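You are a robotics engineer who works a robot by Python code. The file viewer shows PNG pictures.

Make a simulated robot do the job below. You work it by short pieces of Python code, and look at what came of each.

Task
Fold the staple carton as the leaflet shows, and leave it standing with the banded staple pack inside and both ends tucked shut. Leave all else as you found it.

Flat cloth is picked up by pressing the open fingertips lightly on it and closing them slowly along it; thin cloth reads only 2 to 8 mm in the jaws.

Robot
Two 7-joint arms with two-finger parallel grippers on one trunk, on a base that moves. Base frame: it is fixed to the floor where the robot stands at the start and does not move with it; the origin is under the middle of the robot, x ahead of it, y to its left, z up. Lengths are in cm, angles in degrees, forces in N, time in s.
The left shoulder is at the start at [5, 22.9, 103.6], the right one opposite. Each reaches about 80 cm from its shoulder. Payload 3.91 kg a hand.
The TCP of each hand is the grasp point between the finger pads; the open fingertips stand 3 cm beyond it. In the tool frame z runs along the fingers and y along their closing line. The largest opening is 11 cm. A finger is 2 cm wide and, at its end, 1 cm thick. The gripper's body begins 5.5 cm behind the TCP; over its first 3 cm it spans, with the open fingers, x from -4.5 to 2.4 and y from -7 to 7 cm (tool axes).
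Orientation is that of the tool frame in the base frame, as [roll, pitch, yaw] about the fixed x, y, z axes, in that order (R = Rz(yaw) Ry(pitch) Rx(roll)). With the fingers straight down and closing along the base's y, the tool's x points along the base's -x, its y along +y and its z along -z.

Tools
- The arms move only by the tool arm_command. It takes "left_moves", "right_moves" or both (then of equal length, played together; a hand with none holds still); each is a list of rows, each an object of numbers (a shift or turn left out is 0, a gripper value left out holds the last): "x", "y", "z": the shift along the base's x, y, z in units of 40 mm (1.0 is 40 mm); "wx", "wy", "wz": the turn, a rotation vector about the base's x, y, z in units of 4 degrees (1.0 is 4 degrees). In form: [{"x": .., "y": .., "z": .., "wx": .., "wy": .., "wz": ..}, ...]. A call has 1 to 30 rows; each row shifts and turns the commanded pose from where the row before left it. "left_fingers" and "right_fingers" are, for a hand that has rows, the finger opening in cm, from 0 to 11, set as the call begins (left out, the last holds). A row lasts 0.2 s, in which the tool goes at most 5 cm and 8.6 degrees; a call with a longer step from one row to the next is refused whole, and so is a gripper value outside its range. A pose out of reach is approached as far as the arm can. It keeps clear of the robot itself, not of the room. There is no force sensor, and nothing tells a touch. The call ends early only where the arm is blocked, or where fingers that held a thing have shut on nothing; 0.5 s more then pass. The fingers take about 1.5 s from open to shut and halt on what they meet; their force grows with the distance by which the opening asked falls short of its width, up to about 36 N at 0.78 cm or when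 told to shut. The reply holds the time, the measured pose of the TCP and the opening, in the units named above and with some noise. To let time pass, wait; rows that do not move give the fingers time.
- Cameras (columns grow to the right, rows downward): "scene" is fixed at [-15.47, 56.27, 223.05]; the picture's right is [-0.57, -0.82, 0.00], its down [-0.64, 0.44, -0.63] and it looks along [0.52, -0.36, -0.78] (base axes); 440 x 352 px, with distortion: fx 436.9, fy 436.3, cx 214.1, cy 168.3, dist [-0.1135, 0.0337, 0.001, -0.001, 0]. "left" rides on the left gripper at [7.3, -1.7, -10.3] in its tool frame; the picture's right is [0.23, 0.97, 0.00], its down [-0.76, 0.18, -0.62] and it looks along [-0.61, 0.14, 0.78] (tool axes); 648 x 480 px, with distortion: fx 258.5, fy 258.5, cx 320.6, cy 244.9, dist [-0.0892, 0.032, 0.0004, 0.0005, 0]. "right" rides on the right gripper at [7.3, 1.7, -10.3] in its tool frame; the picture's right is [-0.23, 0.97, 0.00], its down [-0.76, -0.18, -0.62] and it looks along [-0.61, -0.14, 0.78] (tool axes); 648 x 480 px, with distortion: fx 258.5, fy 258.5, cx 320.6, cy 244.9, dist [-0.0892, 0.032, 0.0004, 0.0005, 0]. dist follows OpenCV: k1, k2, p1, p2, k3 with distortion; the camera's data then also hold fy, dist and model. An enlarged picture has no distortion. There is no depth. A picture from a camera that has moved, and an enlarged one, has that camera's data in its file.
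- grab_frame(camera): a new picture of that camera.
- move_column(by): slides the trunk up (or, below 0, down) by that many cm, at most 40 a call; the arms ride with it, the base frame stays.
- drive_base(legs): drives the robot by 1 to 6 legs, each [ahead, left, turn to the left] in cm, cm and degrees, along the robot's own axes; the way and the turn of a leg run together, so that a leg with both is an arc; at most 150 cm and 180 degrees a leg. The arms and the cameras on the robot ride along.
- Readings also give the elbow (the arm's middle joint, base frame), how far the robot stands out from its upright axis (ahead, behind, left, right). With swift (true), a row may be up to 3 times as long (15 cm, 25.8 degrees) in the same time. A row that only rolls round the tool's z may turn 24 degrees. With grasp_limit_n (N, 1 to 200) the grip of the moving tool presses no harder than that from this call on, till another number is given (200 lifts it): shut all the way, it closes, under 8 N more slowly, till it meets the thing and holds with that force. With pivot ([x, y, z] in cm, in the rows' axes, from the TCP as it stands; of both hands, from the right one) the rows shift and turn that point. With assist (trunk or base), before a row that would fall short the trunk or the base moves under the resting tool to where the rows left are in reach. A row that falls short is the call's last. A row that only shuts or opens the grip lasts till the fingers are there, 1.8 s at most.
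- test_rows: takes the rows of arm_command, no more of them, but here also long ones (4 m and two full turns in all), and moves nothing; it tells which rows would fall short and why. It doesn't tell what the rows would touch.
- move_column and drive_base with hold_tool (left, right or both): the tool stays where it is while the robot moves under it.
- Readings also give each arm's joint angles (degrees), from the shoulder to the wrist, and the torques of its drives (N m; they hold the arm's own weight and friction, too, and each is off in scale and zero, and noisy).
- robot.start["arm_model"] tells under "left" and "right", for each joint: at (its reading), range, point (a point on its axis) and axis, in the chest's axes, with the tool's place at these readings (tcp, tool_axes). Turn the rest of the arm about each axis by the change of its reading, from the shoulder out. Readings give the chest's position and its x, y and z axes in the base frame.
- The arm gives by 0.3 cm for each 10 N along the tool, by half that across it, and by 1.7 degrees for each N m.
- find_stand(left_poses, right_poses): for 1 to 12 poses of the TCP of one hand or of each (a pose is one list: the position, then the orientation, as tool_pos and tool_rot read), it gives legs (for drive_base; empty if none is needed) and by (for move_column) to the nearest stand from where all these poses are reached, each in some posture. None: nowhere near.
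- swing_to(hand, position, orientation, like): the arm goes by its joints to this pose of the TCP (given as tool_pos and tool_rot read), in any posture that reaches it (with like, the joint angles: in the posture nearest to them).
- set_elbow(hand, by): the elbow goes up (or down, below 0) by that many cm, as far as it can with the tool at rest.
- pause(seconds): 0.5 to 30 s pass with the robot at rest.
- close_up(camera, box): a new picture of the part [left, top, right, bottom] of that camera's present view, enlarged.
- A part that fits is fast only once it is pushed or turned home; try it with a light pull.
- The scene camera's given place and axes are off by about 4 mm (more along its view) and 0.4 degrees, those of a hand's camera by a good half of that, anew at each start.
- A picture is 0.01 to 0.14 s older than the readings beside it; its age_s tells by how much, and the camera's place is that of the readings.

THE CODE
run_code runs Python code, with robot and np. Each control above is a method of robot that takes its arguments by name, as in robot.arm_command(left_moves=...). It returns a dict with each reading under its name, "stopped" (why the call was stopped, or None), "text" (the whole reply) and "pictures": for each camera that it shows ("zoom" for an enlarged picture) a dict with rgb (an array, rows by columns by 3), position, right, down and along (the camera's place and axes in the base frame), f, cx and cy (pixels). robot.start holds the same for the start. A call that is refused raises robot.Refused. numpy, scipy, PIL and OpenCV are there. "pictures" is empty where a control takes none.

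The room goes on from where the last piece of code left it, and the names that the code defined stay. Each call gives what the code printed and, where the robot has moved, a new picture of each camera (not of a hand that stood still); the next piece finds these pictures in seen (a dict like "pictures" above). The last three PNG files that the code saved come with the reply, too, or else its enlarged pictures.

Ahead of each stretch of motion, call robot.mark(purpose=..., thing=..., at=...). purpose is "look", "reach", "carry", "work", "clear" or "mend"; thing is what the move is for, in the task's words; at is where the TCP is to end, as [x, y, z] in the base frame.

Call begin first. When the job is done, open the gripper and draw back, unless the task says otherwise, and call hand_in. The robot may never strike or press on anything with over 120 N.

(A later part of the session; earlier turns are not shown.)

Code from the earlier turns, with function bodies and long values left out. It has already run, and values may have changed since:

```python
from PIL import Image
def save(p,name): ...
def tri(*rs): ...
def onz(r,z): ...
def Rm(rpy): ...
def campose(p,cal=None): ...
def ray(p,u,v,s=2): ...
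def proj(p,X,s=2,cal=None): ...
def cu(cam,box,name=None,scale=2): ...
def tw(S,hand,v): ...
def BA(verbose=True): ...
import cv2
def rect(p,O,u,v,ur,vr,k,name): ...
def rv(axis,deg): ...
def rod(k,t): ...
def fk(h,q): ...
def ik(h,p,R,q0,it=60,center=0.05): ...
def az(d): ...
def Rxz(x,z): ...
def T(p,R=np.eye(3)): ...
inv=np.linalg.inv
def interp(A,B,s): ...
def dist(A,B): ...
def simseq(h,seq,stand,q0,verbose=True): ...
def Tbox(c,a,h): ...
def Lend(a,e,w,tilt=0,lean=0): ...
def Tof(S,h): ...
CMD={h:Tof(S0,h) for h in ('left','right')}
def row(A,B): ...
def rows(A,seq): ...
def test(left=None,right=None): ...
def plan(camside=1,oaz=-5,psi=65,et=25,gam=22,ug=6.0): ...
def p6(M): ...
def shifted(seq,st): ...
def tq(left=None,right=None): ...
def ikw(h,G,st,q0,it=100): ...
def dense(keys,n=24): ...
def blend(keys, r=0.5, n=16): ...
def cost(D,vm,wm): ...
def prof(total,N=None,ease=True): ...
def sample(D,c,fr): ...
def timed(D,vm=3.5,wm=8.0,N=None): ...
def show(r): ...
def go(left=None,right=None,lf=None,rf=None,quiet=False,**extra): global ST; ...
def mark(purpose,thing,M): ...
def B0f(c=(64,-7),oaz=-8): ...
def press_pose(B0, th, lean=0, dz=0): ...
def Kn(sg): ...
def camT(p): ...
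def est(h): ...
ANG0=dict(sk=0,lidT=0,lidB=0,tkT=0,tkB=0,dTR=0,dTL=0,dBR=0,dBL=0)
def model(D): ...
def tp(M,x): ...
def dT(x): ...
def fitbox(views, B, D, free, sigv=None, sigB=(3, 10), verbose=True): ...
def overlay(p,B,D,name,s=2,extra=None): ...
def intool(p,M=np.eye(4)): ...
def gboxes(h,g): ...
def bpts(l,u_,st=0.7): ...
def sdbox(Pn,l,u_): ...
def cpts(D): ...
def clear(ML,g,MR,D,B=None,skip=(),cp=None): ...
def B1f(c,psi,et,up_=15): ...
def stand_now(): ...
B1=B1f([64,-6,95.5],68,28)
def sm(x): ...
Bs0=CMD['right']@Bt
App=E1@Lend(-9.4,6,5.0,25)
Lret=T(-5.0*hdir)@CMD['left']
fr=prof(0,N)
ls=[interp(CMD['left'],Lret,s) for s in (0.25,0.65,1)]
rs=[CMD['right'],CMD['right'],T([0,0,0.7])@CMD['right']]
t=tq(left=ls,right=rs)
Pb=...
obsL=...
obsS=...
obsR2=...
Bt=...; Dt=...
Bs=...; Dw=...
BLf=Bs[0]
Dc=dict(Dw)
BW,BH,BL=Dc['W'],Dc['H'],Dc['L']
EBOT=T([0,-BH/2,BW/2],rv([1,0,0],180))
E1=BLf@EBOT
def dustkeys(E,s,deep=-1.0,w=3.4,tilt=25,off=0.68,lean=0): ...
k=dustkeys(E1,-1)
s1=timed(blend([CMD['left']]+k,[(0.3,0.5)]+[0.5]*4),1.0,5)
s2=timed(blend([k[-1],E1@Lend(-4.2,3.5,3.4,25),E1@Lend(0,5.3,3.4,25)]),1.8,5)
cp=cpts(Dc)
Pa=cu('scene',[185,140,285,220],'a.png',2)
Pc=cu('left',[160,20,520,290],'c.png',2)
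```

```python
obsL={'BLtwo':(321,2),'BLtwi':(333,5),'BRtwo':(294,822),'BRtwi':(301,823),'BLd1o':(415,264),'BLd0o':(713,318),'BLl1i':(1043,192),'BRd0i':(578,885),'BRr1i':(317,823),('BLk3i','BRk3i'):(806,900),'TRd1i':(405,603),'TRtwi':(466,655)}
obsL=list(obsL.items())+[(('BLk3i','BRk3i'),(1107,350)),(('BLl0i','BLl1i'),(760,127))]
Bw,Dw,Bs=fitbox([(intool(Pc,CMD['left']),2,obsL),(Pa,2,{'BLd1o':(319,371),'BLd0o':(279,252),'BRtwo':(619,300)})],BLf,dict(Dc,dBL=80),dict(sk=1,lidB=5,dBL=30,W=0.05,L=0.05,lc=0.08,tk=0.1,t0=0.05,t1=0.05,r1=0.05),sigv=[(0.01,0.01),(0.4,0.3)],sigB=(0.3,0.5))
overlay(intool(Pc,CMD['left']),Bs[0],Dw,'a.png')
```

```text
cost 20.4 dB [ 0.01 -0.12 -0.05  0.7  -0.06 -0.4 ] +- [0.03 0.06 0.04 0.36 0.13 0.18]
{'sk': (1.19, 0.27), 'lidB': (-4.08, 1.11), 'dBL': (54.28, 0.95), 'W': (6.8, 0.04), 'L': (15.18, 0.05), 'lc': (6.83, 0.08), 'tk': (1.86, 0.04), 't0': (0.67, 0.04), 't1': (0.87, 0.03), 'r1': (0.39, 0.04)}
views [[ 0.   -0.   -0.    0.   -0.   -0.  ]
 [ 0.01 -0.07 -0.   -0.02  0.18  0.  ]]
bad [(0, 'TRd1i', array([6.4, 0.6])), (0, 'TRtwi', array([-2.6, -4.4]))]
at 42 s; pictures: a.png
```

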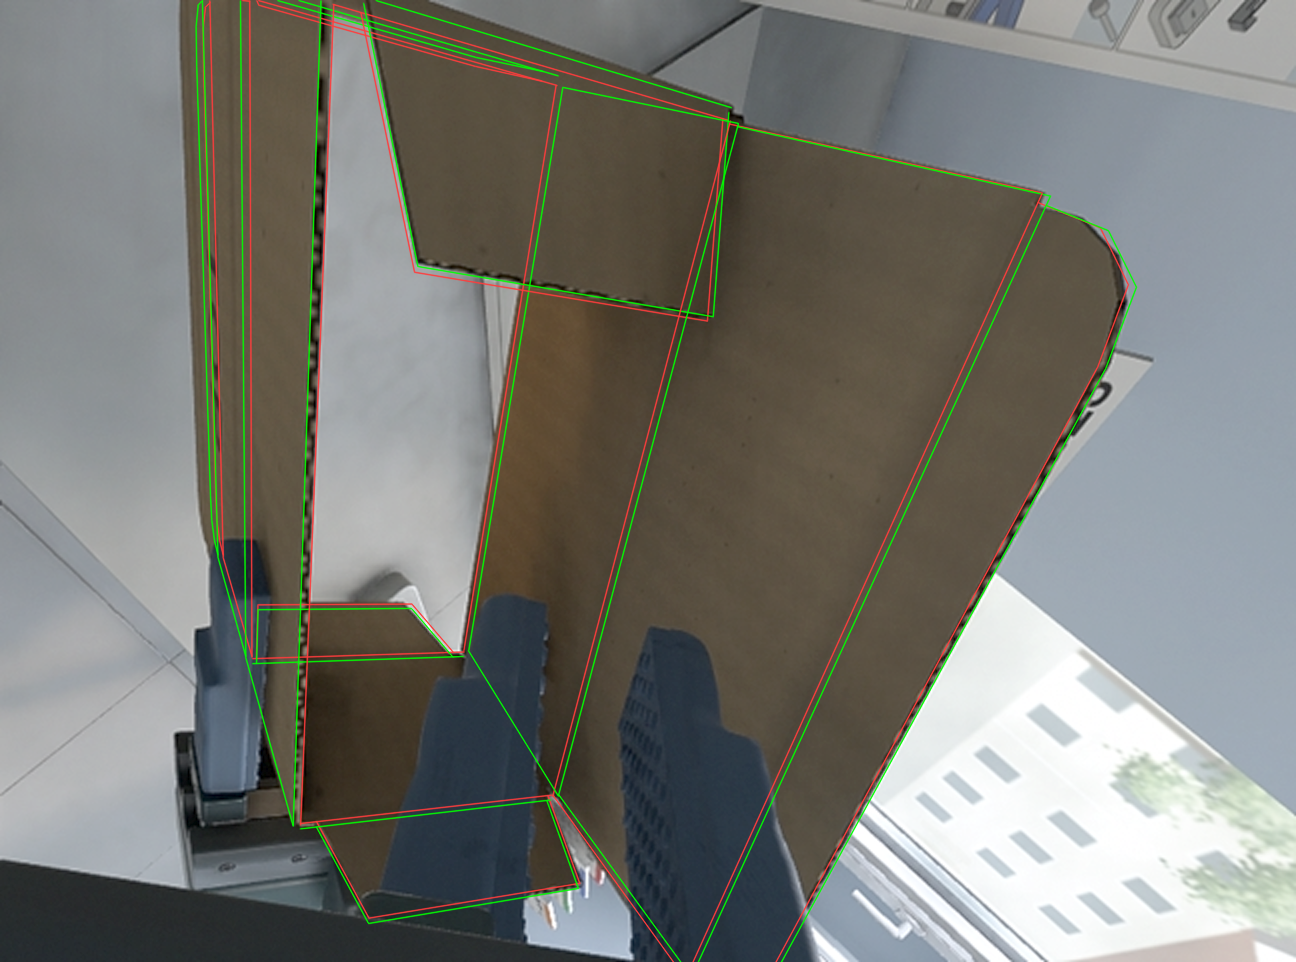

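```python
def deepkeys(E,s,phis,rho=2.45,w=3.0,tilt=25,off=0.68):
    out=[]
    for ph in np.radians(phis):
        out.append(E@Lend(s*(7.7-rho*np.sin(ph)+0.09*np.cos(ph)-1.0),rho*np.cos(ph)+0.09*np.sin(ph)-0.06+off,w,tilt))
    return out
E1=interp(BLf,Bs[0],0.5)@EBOT;BLf=E1@inv(EBOT)
k=dustkeys(E1,1,w=3.2)[:5]+deepkeys(E1,1,[110,130,145,158])
s0=timed(blend([CMD['left'],E1@Lend(9.5,5.3,3.3,25),k[0]],[(0.2,0.6)]),1.8,5)
s1=timed(blend(k),0.9,5)
s2=timed(blend([k[-1],E1@Lend(4.0,-0.6,3.0,25),E1@Lend(3.0,3.0,3.2,25),E1@Lend(0,4.0,3.3,25)]),1.8,5)
D_=dict(Dc,dBL=54)
print(min(clear(M,1.6,CMD['right'],D_,B=BLf)[0] for M in s0),min(clear(M,1.6,CMD['right'],D_,B=BLf)[1] for M in s0))
print(min(clear(M,1.6,CMD['right'],D_,B=BLf,skip=['dBR'])[0] for M in s1+s2),len(s0),len(s1),len(s2),tq(left=(s0+s1+s2)[:30]))
mark('work','bottom dust flap of the staple carton',k[-1])
go(left=s0+s1)
Pc=cu('left',[160,20,520,290],None,2);overlay(intool(Pc,CMD['left']),BLf,dict(Dc,dBL=54,dBR=158),'b.png')
go(left=s2)
Pa=cu('scene',[185,140,285,220],'a.png',2);Pc=cu('left',[130,0,550,311],'c.png',2)
```

```text
(0.6, 'At', 'dBR') (3.9, 'At', 'motor')
(0.49, 'Af', 'wall') 8 11 6 every row is in reach
l pos [ 59.69  -8.82 100.85] err [-0.01  0.23  0.04] 0.3deg grip 1.6 q [ 68   5 -52 110  37 -88 -34]
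r pos [ 62.42 -11.17  96.52] err [ 0.23 -0.01 -0.07] 0.3deg grip 7.21 q [ 60  64 -66 112 -23  21  72]
l pos [ 59.31  -1.69 104.12] err [-0.1  -0.01  0.18] 0.1deg grip 1.59 q [ 69  14 -44 115  47 -91 -39]
r pos [ 62.41 -11.14  96.51] err [ 0.22  0.02 -0.08] 0.4deg grip 7.21 q [ 60  64 -66 112 -23  21  72]
at 48 s; pictures: scene, left, b.png, a.png, c.png
```

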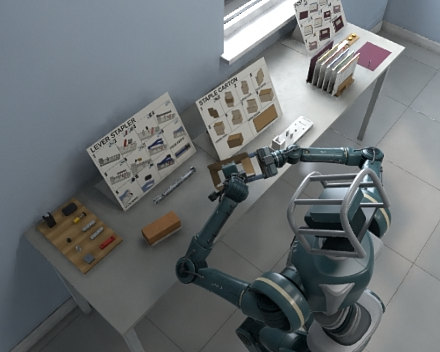

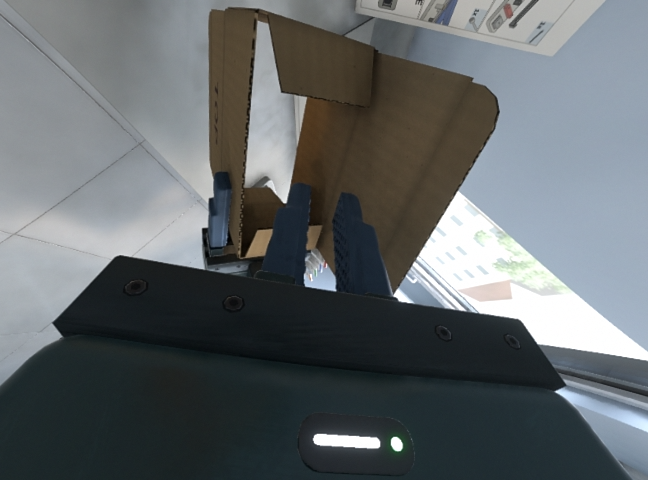

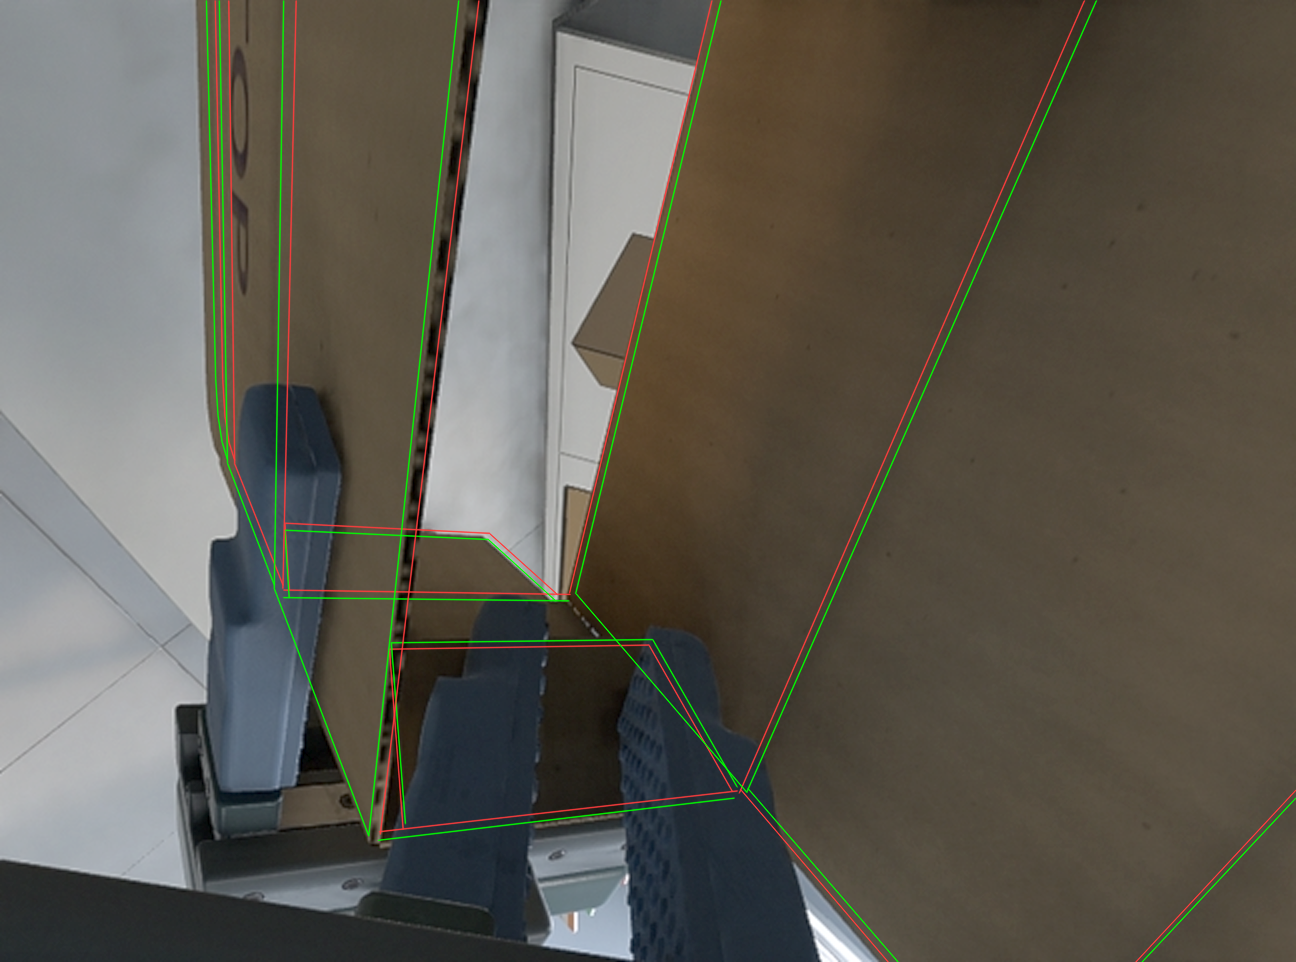

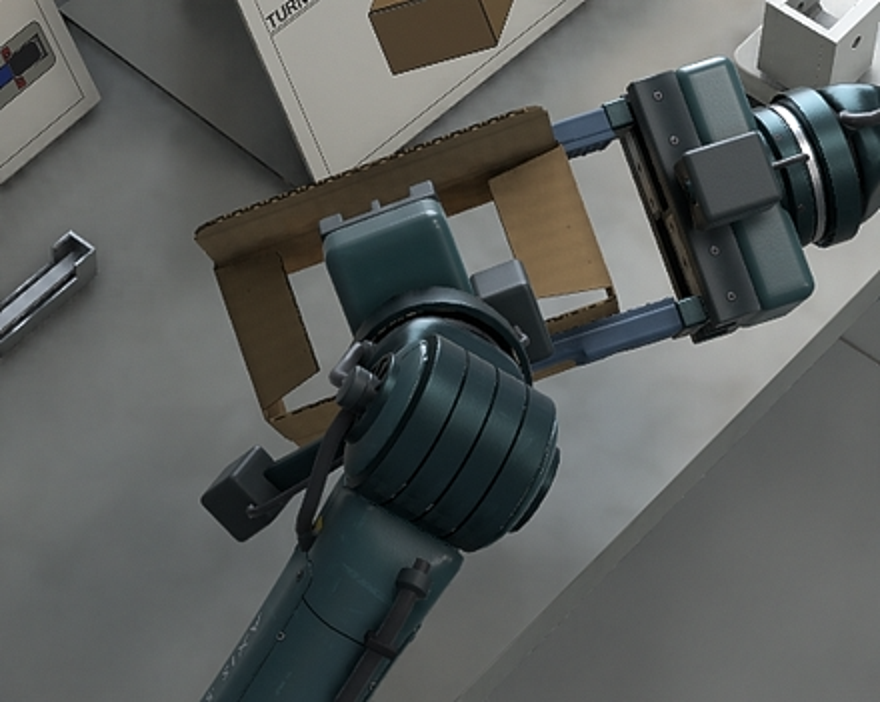

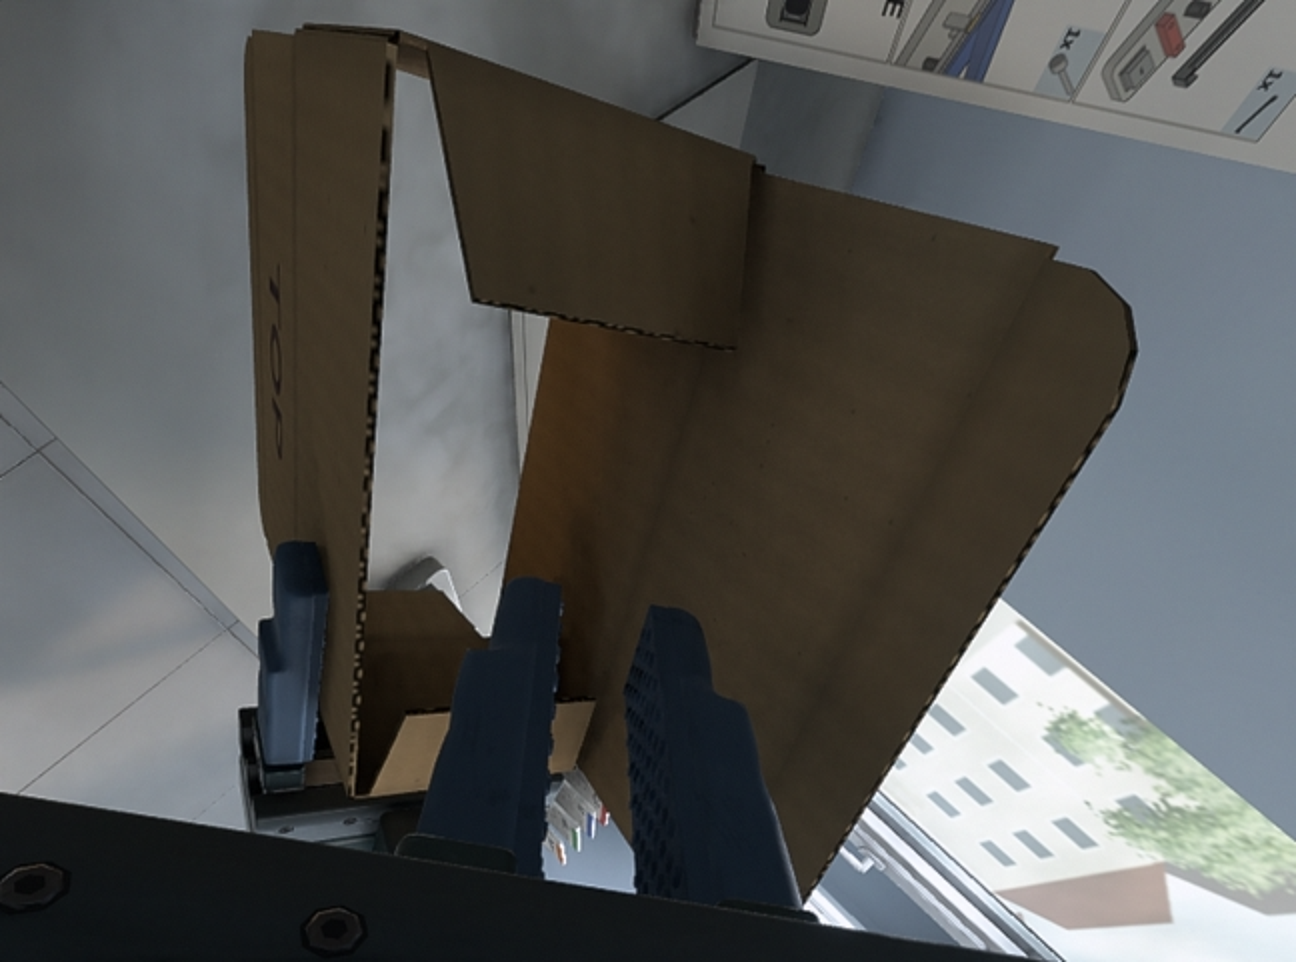

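```python
obsL={'BLtwo':(386,44),'BLtwi':(398,44),'BRtwo':(349,795),'BRtwi':(356,794),'BLd1o':(473,301),'BLd0o':(737,351),'BLl1i':(1057,246),'BRd1o':(405,715),'BRd0o':(596,701),'BRr1o':(369,795),('BLk3i','BRk3i'):(803,890),'TRd1i':(440,592),'TLhwo':(293,30)}
obsL=list(obsL.items())+[(('BLk3i','BRk3i'),(1118,400)),(('BLl0i','BLl1i'),(780,177))]
Bw,Dw,Bs=fitbox([(intool(Pc,CMD['left']),2,obsL),(Pa,2,{'BLd1o':(319,371),'BLd0o':(279,252),'BRtwo':(619,300),'BRd0o':(488,178),'BRr1o':(611,287),'BRr0o':(561,147)})],BLf,dict(Dc,dBL=54,dBR=80,tk=1.9),dict(sk=1,lidB=5,dBL=30,dBR=30,W=0.05,L=0.05,lc=0.08,tk=0.1,t0=0.05,t1=0.05,r1=0.05),sigv=[(0.01,0.01),(0.4,0.3)],sigB=(0.3,0.5))
```

```text
cost 15.5 dB [-0.23  0.12 -0.06 -0.88  0.1   0.68] +- [0.02 0.06 0.03 0.27 0.13 0.16]
{'sk': (0.18, 0.23), 'lidB': (-3.03, 1.24), 'dBL': (56.28, 0.94), 'dBR': (76.81, 0.95), 'W': (6.83, 0.04), 'L': (15.22, 0.04), 'lc': (6.83, 0.08), 'tk': (1.89, 0.04), 't0': (0.61, 0.04), 't1': (0.9, 0.03), 'r1': (0.38, 0.04)}
views [[-0.    0.   -0.   -0.    0.    0.  ]
 [ 0.12 -0.18 -0.03  0.   -0.03 -0.04]]
bad [(0, ('BLk3i', 'BRk3i'), array([4.4]))]
at 48 s; pictures: none, as the robot has not moved
```

```python
BLf=interp(BLf,Bs[0],0.5);E1=BLf@EBOT
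Dc.update(lc=6.7,tk=2.02,W=6.83,L=15.22,t0=0.63,t1=0.9,r1=0.38)
def fork(E,f,b,a=1.0,d=0.62,lc=None):
    lc=lc or Dc['lc'];fl=np.radians(f);ft=np.radians(f+b)
    e=lc*np.cos(fl)+d*np.cos(ft)+0.09*np.sin(ft);w=lc*np.sin(fl)+d*np.sin(ft)-0.09*np.cos(ft)
    return E@Lend(a,e,w,f+b)
k=[E1@Lend(-5.2,3.6,3.2,25),E1@Lend(-4.65,1.0,3.1,25)]+deepkeys(E1,-1,[110,130,145,160])
s1=timed(blend([CMD['left']]+k,[(0.3,0.5)]+[0.5]*4),1.1,5)
F0=fork(E1,-2.5,0)
s2=timed(blend([k[-1],E1@Lend(-4.0,-0.6,3.0,25),E1@Lend(-2.8,3.5,3.2,24),E1@Lend(0,10.2,2.5,8),F0@T([0,0,-2.6])]),2.0,6)
D_=dict(Dc,dBL=55,dBR=77,lidB=-2.5)
print([clear(M,1.6,CMD['right'],D_,B=BLf,skip=['dBL'])[0][0] for M in s1+s2],len(s1),len(s2),tq(left=(s1+s2)[:30]))
mark('work','bottom dust flap of the staple carton',k[-1])
go(left=s1,quiet=True)
mark('reach','bottom tuck of the staple carton',F0)
go(left=s2)
Pa=cu('scene',[185,140,285,220],'a.png',2);Pc=cu('left',[130,0,550,311],'c.png',2);overlay(intool(Pc,CMD['left']),BLf,dict(D_,dBL=77),'b.png')
```

```text
[1.9, 1.87, 1.84, 1.8, 1.76, 1.66, 1.58, 1.47, 0.92, 0.59, 0.48, 0.68, 1.45, 1.59, 1.61, 1.53, 1.4, 1.13, 1.38, 1.27, 1.39] 11 10 every row is in reach
l pos [ 61.62  -1.09 111.84] err [0.19 0.19 0.02] 0.3deg grip 1.59 q [  96    8  -50   78   82 -103  -49]
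r pos [ 62.42 -11.14  96.51] err [ 0.23  0.02 -0.08] 0.3deg grip 7.21 q [ 60  64 -66 112 -22  21  72]
at 53 s; pictures: scene, left, a.png, c.png, b.png
```

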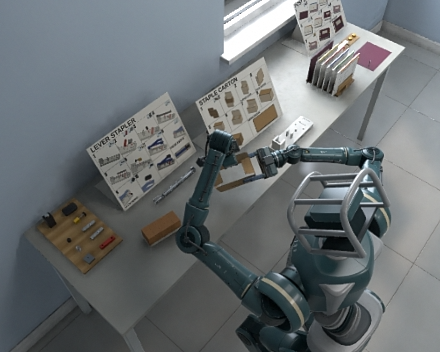

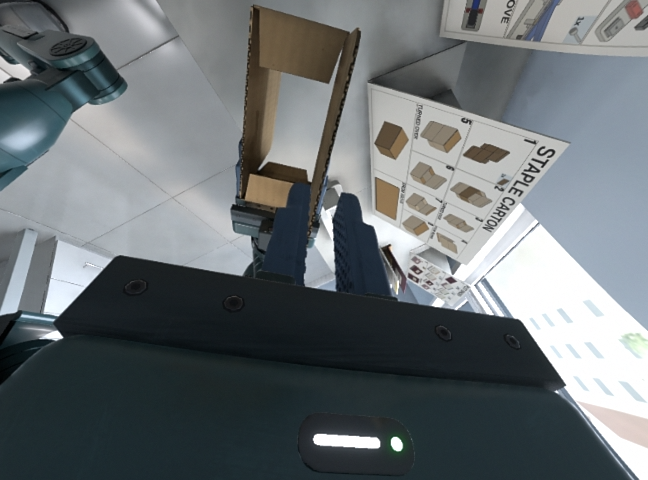

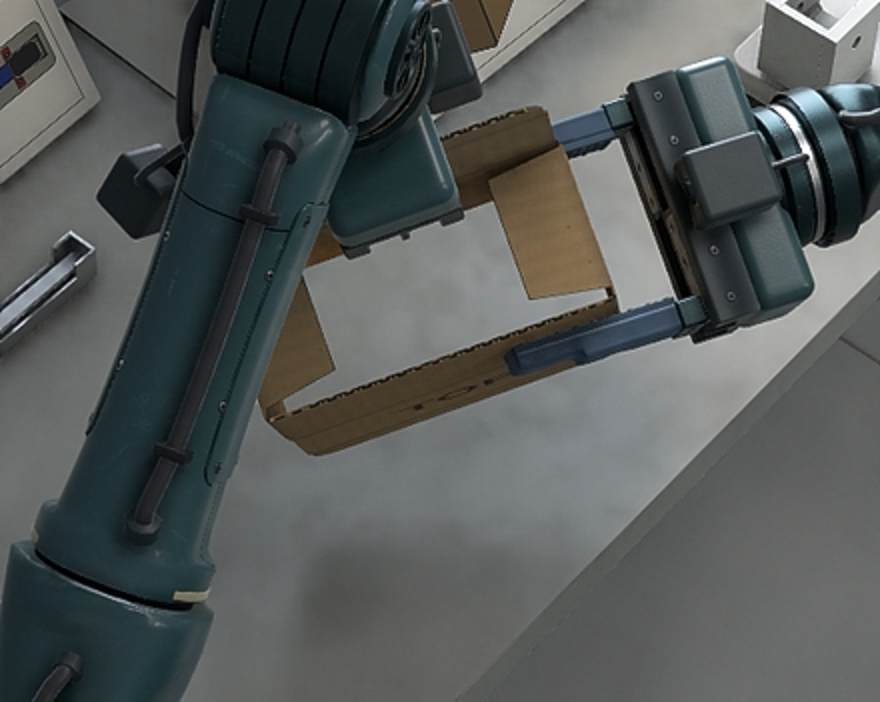

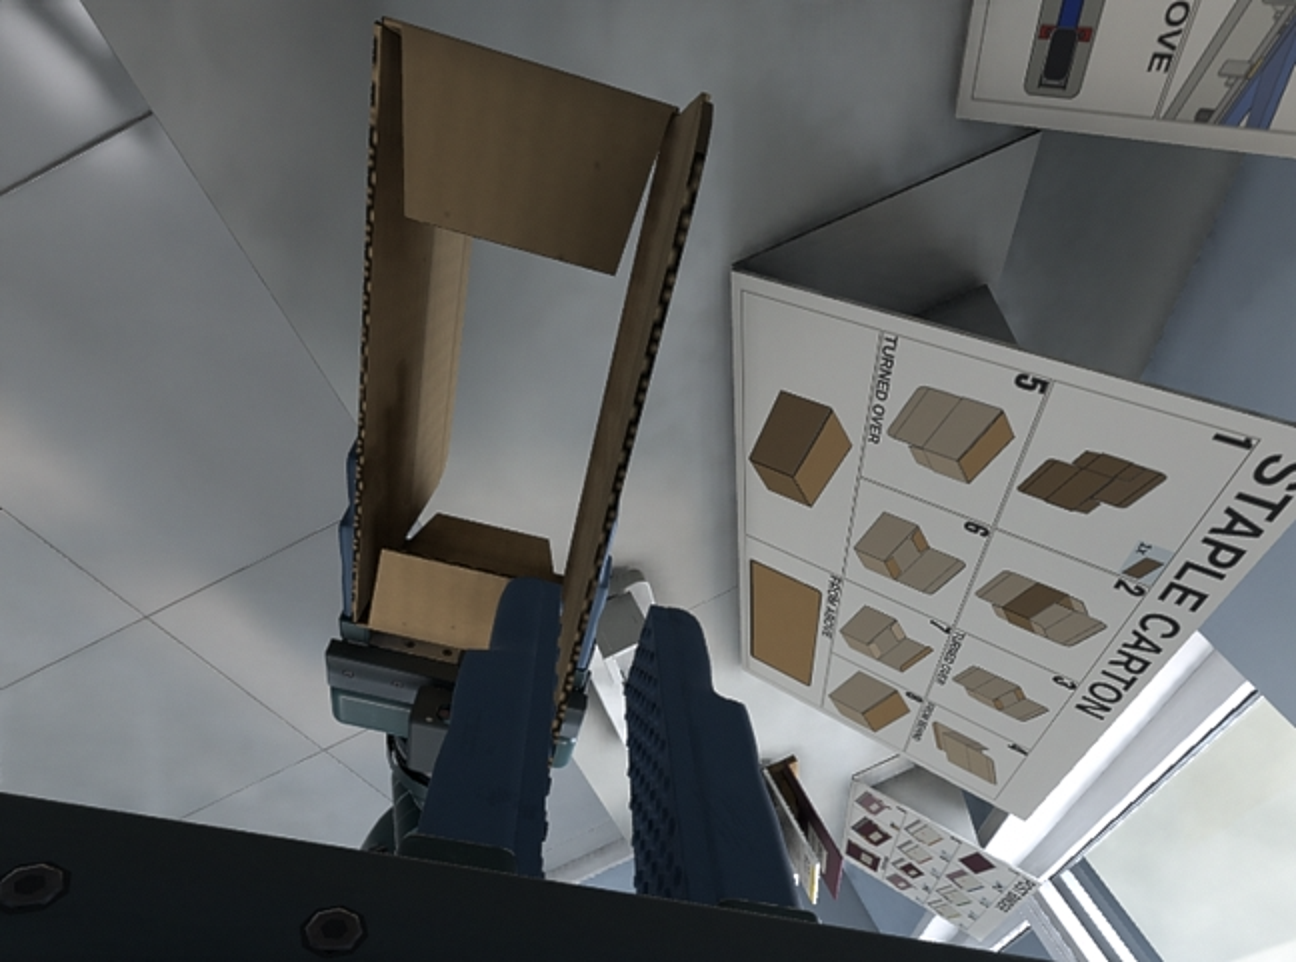

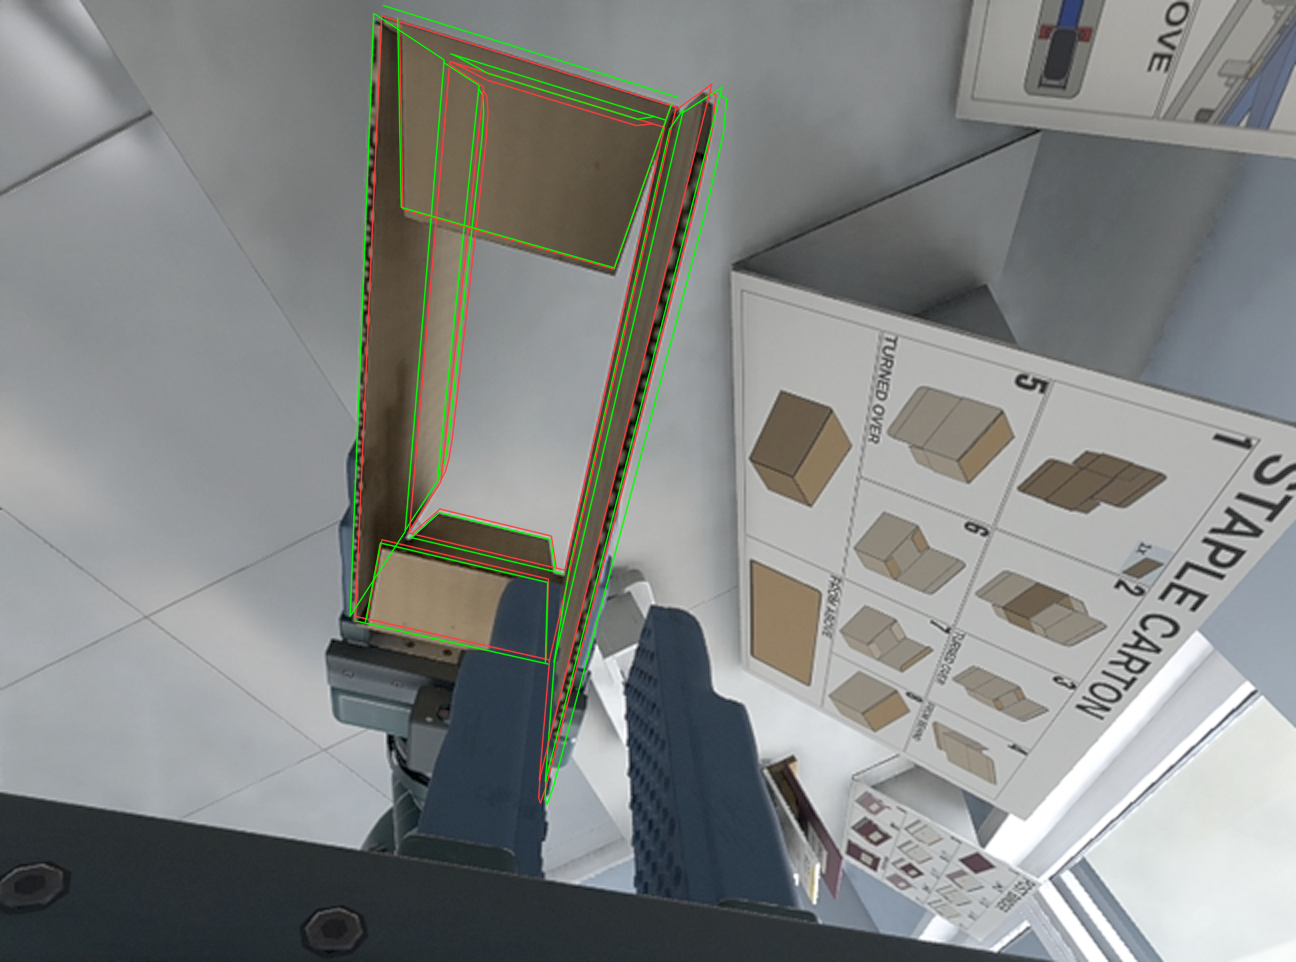

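```python
F0=fork(E1,-1.3,0,d=0.66)
mark('reach','bottom tuck of the staple carton',F0)
go(left=timed(dense([CMD['left'],F0]),1.0),quiet=True)
go(left=[F0],lf=0,grasp_limit_n=14)
Pc=cu('left',[130,0,550,311],None,2);overlay(intool(Pc,CMD['left']),BLf,dict(D_,dBL=77,lidB=-1.3),'b.png')
s1=timed([fork(E1,-1.3-38.7*s,105*s,d=0.66) for s in np.linspace(0,1,40)],1.5,5.5)
print(len(s1),tq(left=s1))
mark('work','bottom tuck of the staple carton',s1[-1])
go(left=s1)
Pa=cu('scene',[185,130,285,210],'a.png',2);Pc=cu('left',[130,0,550,311],None,2);overlay(intool(Pc,CMD['left']),BLf,dict(D_,dBL=77,lidB=-40,tkB=105),'c.png')
```

```text
l pos [ 62.15  -2.01 109.49] err [ 0.09  0.18 -0.01] 0.2deg grip 0.12 q [  93    9  -51   81   79 -100  -48]
r pos [ 62.41 -11.14  96.51] err [ 0.22  0.02 -0.08] 0.3deg grip 7.21 q [ 60  64 -66 112 -22  21  72]
14 every row is in reach
l pos [ 63.87  -3.5  107.03] err [-0.09  0.21  0.27] 0.3deg grip 0.11 q [ 65  18 -60 117  -1 -62 -16]
r pos [ 62.55 -11.29  96.41] err [ 0.36 -0.13 -0.18] 0.6deg grip 7.21 q [ 60  64 -66 112 -22  21  72]
at 58 s; pictures: scene, left, b.png, a.png, c.png
```

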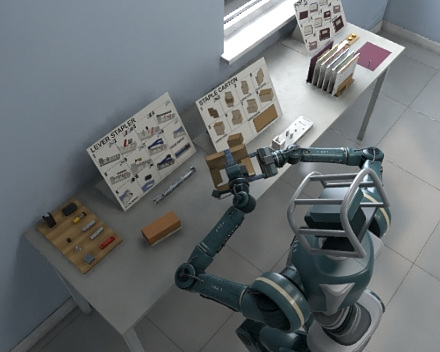

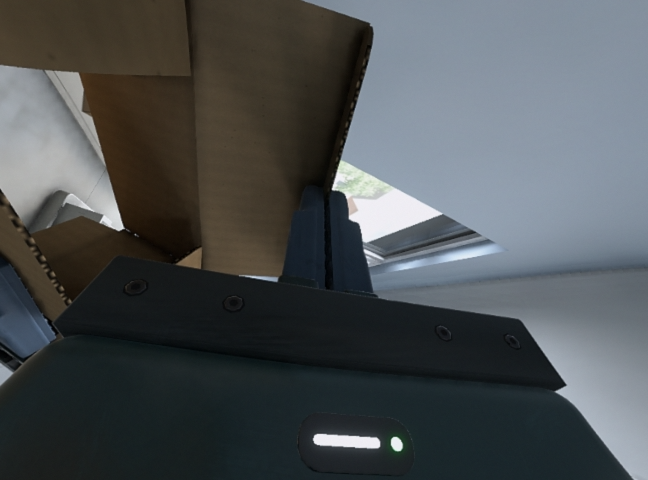

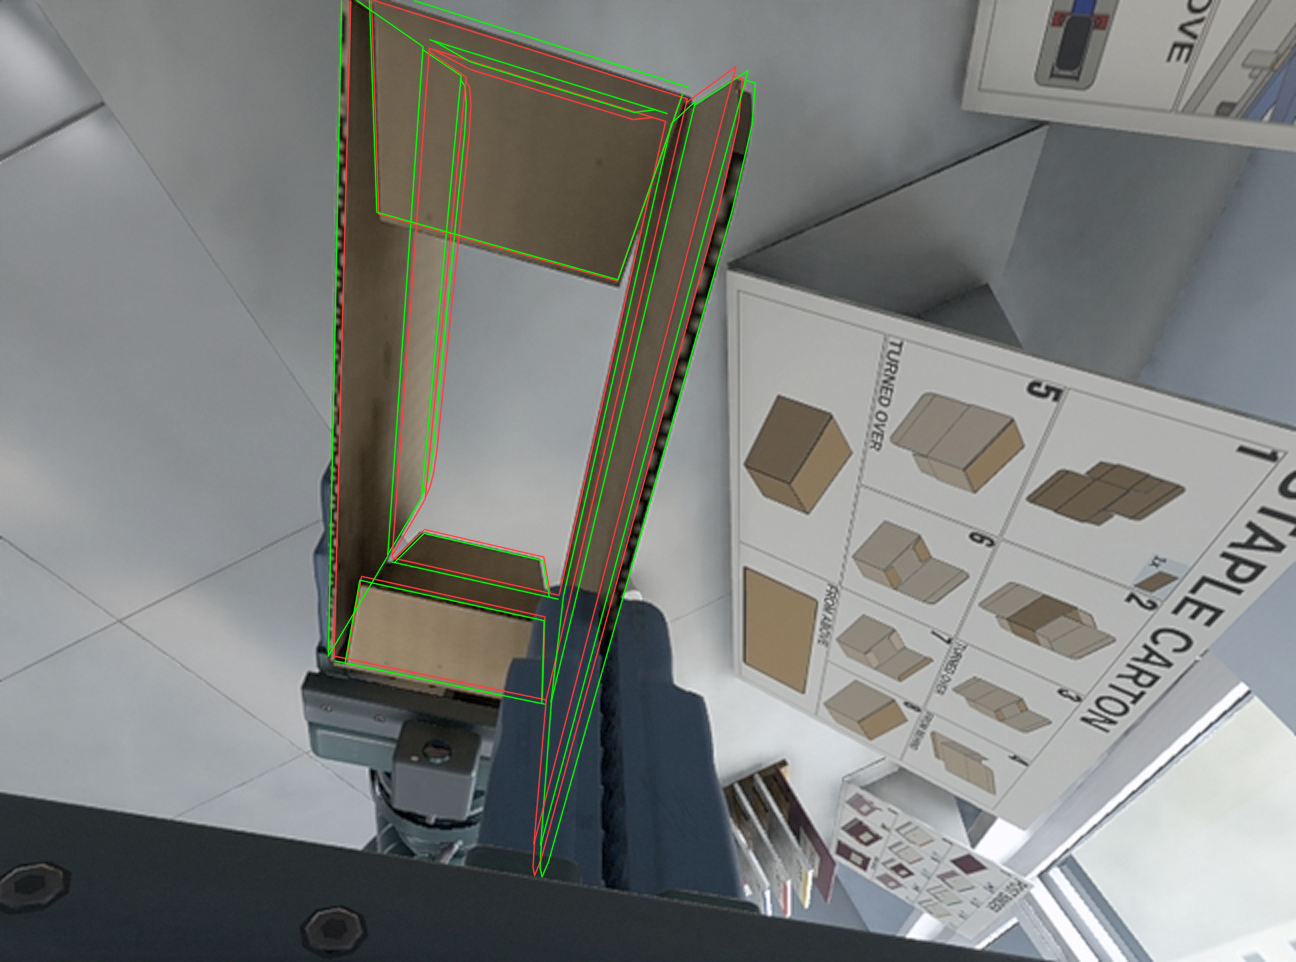

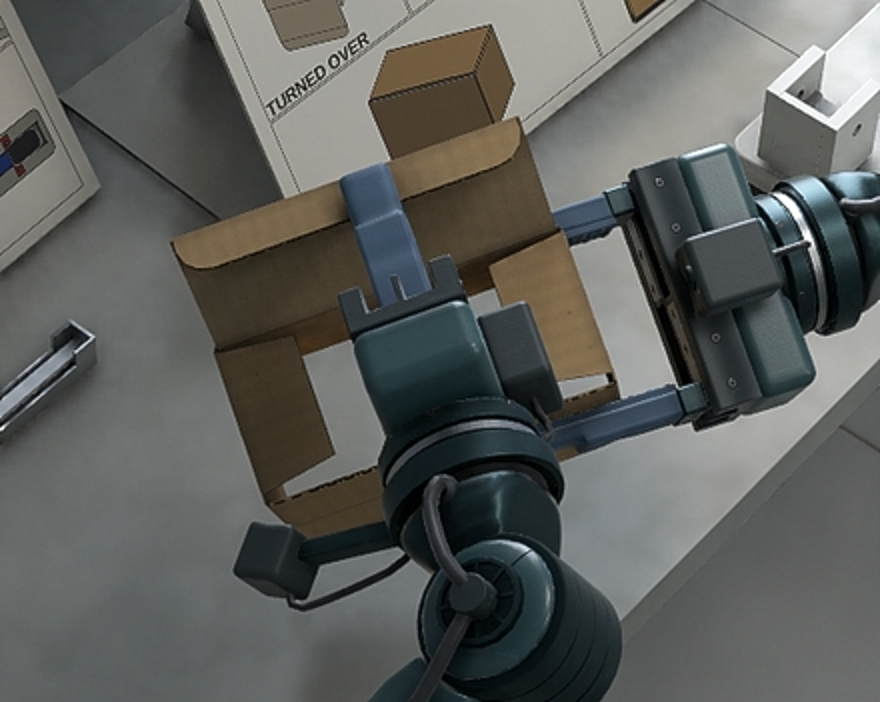

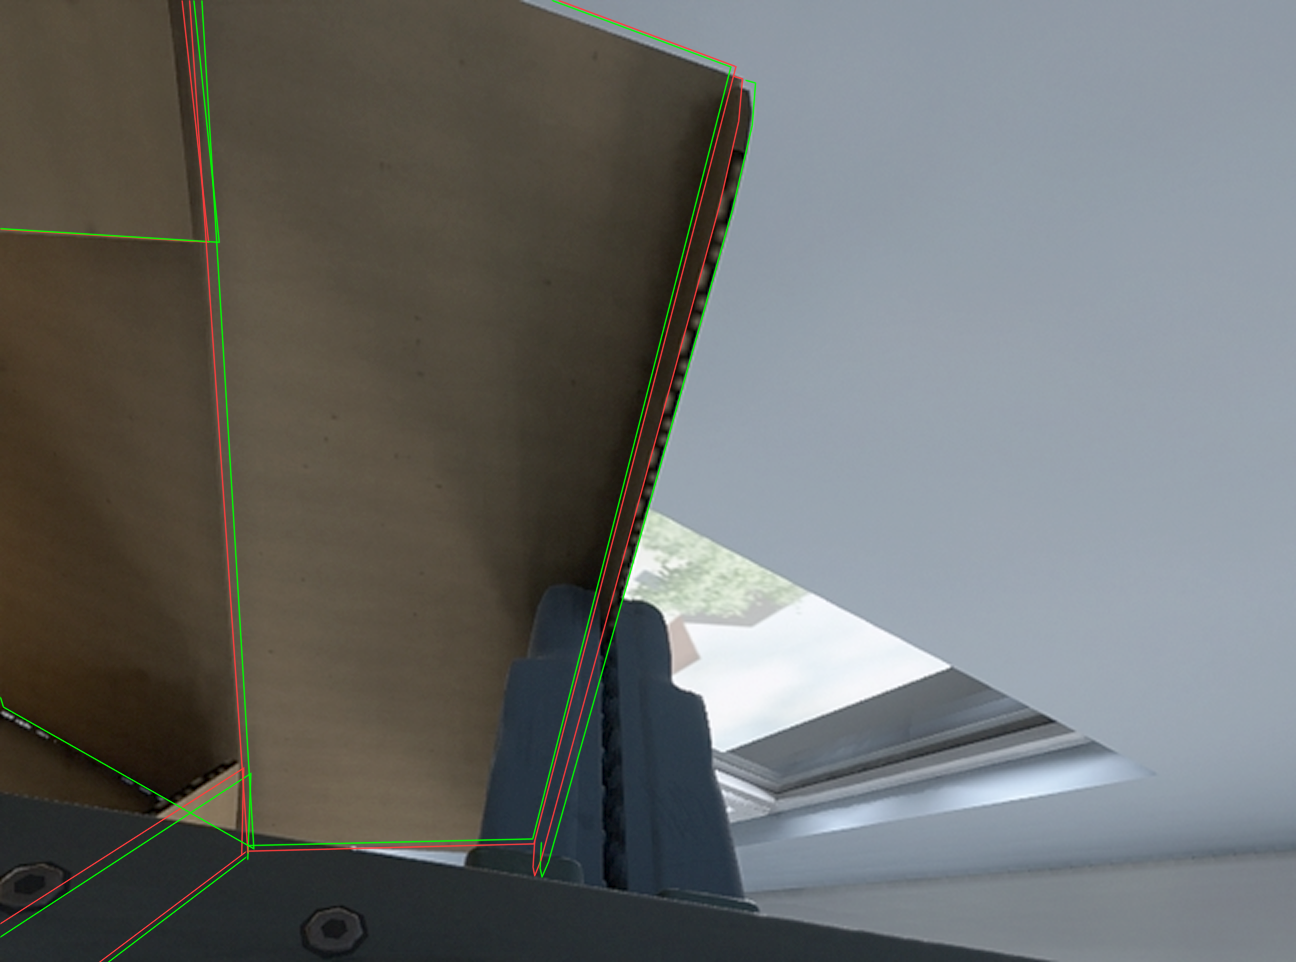

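```python
Dc.update(lc=6.8,tk=1.92)
def Vp(f,rho,tilt,g,tb=0.15):
    fl,t=np.radians(f),np.radians(tilt)
    return (rho*np.cos(fl)+tb*np.sin(fl)-g/2*np.sin(t), rho*np.sin(fl)-tb*np.cos(fl)+g/2*np.cos(t), tilt)
def lidpts(f,b):
    fl,ft=np.radians(f),np.radians(f+b);lc,tk=Dc['lc'],Dc['tk']
    d1=np.array([0,np.cos(fl),np.sin(fl)]);n1=np.array([0,np.sin(fl),-np.cos(fl)]);d2=np.array([0,np.cos(ft),np.sin(ft)]);n2=np.array([0,np.sin(ft),-np.cos(ft)])
    s=np.linspace(0,1,60)[:,None];s2=np.linspace(0,1,20)[:,None]
    return np.vstack([s*lc*d1+k*n1 for k in (-0.03,0.15)]),np.vstack([lc*d1+s2*tk*d2+k*n2 for k in (-0.03,0.15)])
def fd(Me,g,Pn,nm):
    gb=gboxes('left',g);Q=tp(inv(Me),Pn+[Me[0,3],0,0]);return min(sdbox(Q,*gb[k]).min() for k in gb if k.startswith(nm))
def draw2d(items,name):
    ims=[]
    for Me,g,f,b in items:
        im=np.full((330,330,3),255,'uint8');px=lambda p:(int(110+p[2]*20),int(280-p[1]*20))
        for w0,w1 in ((-0.18,0),(BW,BW+0.18)): cv2.rectangle(im,px([0,0,w0]),px([0,-2.4,w1]),(150,100,40),-1)
        for Pn in lidpts(f,b):
            for p in Pn: cv2.circle(im,px(p),1,(200,120,30),-1)
        for k,(l,u_) in gboxes('left',g).items():
            if k[0] in 'AB' or k=='body': cv2.polylines(im,[np.array([px(tp(Me,[0,y,z])) for y,z in ((l[1],l[2]),(l[1],u_[2]),(u_[1],u_[2]),(u_[1],l[2]))])],True,(0,0,200),1,cv2.LINE_AA)
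        cv2.putText(im,'f%.0f b%.0f'%(f,b),(5,20),0,0.5,(0,0,0));ims.append(im)
    while len(ims)%4: ims.append(ims[0]*0+255)
    Image.fromarray(np.vstack([np.hstack(ims[i:i+4]) for i in range(0,len(ims),4)])).save(name)
I4=np.eye(4)
keys=[fork(I4,-8,47,d=0.66),Lend(1,5.3,1.6,18),Lend(1,*Vp(30,4.4,2,5.2)),Lend(1,*Vp(50,4.3,-6,5.2)),Lend(1,*Vp(65,4.2,-8,5.2))]
sw=timed(blend(keys),1.2,6);items=[]
for M in sw:
    f=-12
    while min(fd(M,5.2,Pn,'B') for Pn in lidpts(f,48))<0 or (f<items[-1][2] if items else False): f+=0.5
    items.append((M,5.2,f,48));print(f,round(min(fd(M,5.2,Pn,'A') for Pn in lidpts(f,48)),2))
draw2d(items,'a.png')
s0=timed(dense([CMD['left'],fork(E1,-38,101,d=0.66)],3)+[fork(E1,-38+30*s,101-54*s,d=0.66) for s in np.linspace(0,1,20)[1:]],1.5,7)
print(tq(left=s0+[E1@M for M in sw]))
```

```text
-12 2.84
-12 3.45
-12 4.08
-5.0 4.26
2.5 3.89
11.0 3.47
25.0 2.39
40.0 1.47
56.5 0.99
65.0 0.98
every row is in reach
at 58 s; pictures: scene, a.png
```

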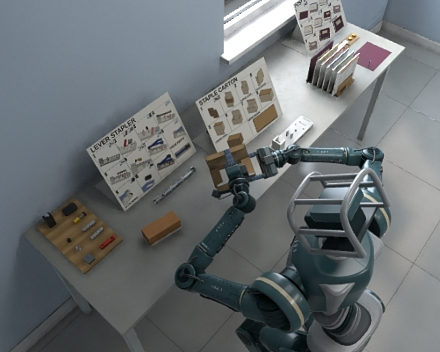

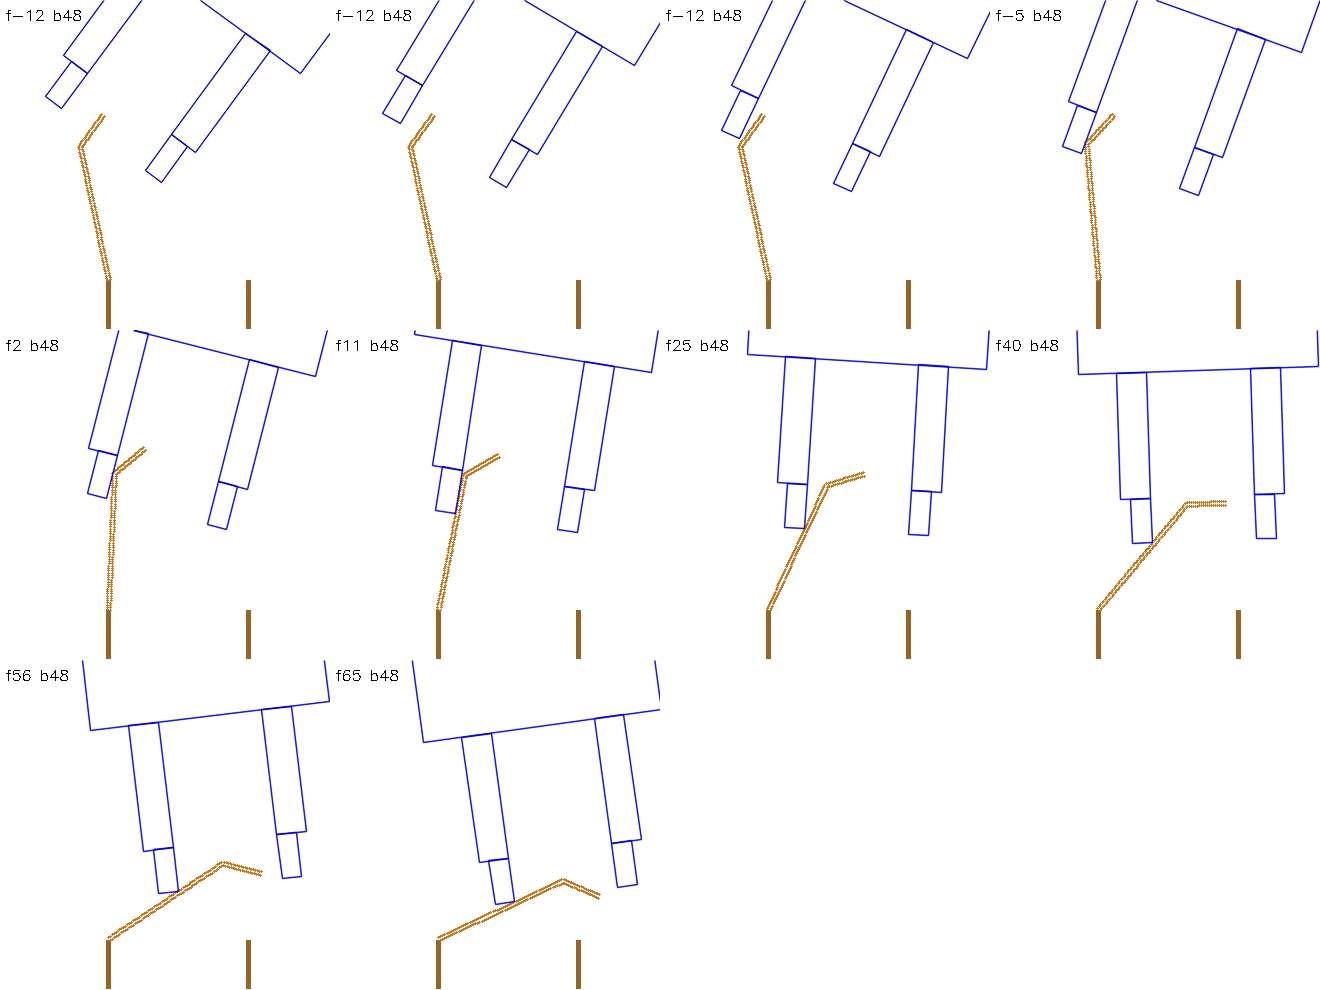

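```python
keys=[fork(I4,-8,47,d=0.66),Lend(1,5.2,1.5,18),Lend(1,*Vp(30,4.0,2,5.2)),Lend(1,*Vp(50,3.9,-6,5.2)),Lend(1,*Vp(62,3.85,-9,5.2))]
sw=timed(blend(keys),1.0,6)
mark('work','bottom lid of the staple carton',E1@sw[-1])
go(left=s0)
go(left=[E1@M for M in sw],lf=5.2)
Pa=cu('scene',[185,130,285,210],'a.png',2);Pc=cu('left',[130,0,550,311],'b.png',2);overlay(intool(Pc,CMD['left']),BLf,dict(Dc,dBL=85,dBR=85,lidB=62,tkB=48),'c.png')
```

```text
l pos [ 60.91  -2.04 108.22] err [-0.02  0.09  0.07] 0.6deg grip 0.11 q [ 79  21 -55 116  42 -78 -27]
r pos [ 62.43 -11.21  96.53] err [ 0.24 -0.05 -0.06] 0.6deg grip 7.21 q [ 59  64 -65 112 -22  21  72]
l pos [ 58.83  -2.79 102.65] err [-0.07  0.14  0.08] 0.1deg grip 5.21 q [  87   11  -55   89   82 -101  -43]
r pos [ 62.4  -11.12  96.57] err [ 0.21  0.04 -0.02] 0.3deg grip 7.21 q [ 60  64 -66 112 -22  21  72]
at 62 s; pictures: scene, left, a.png, b.png, c.png
```

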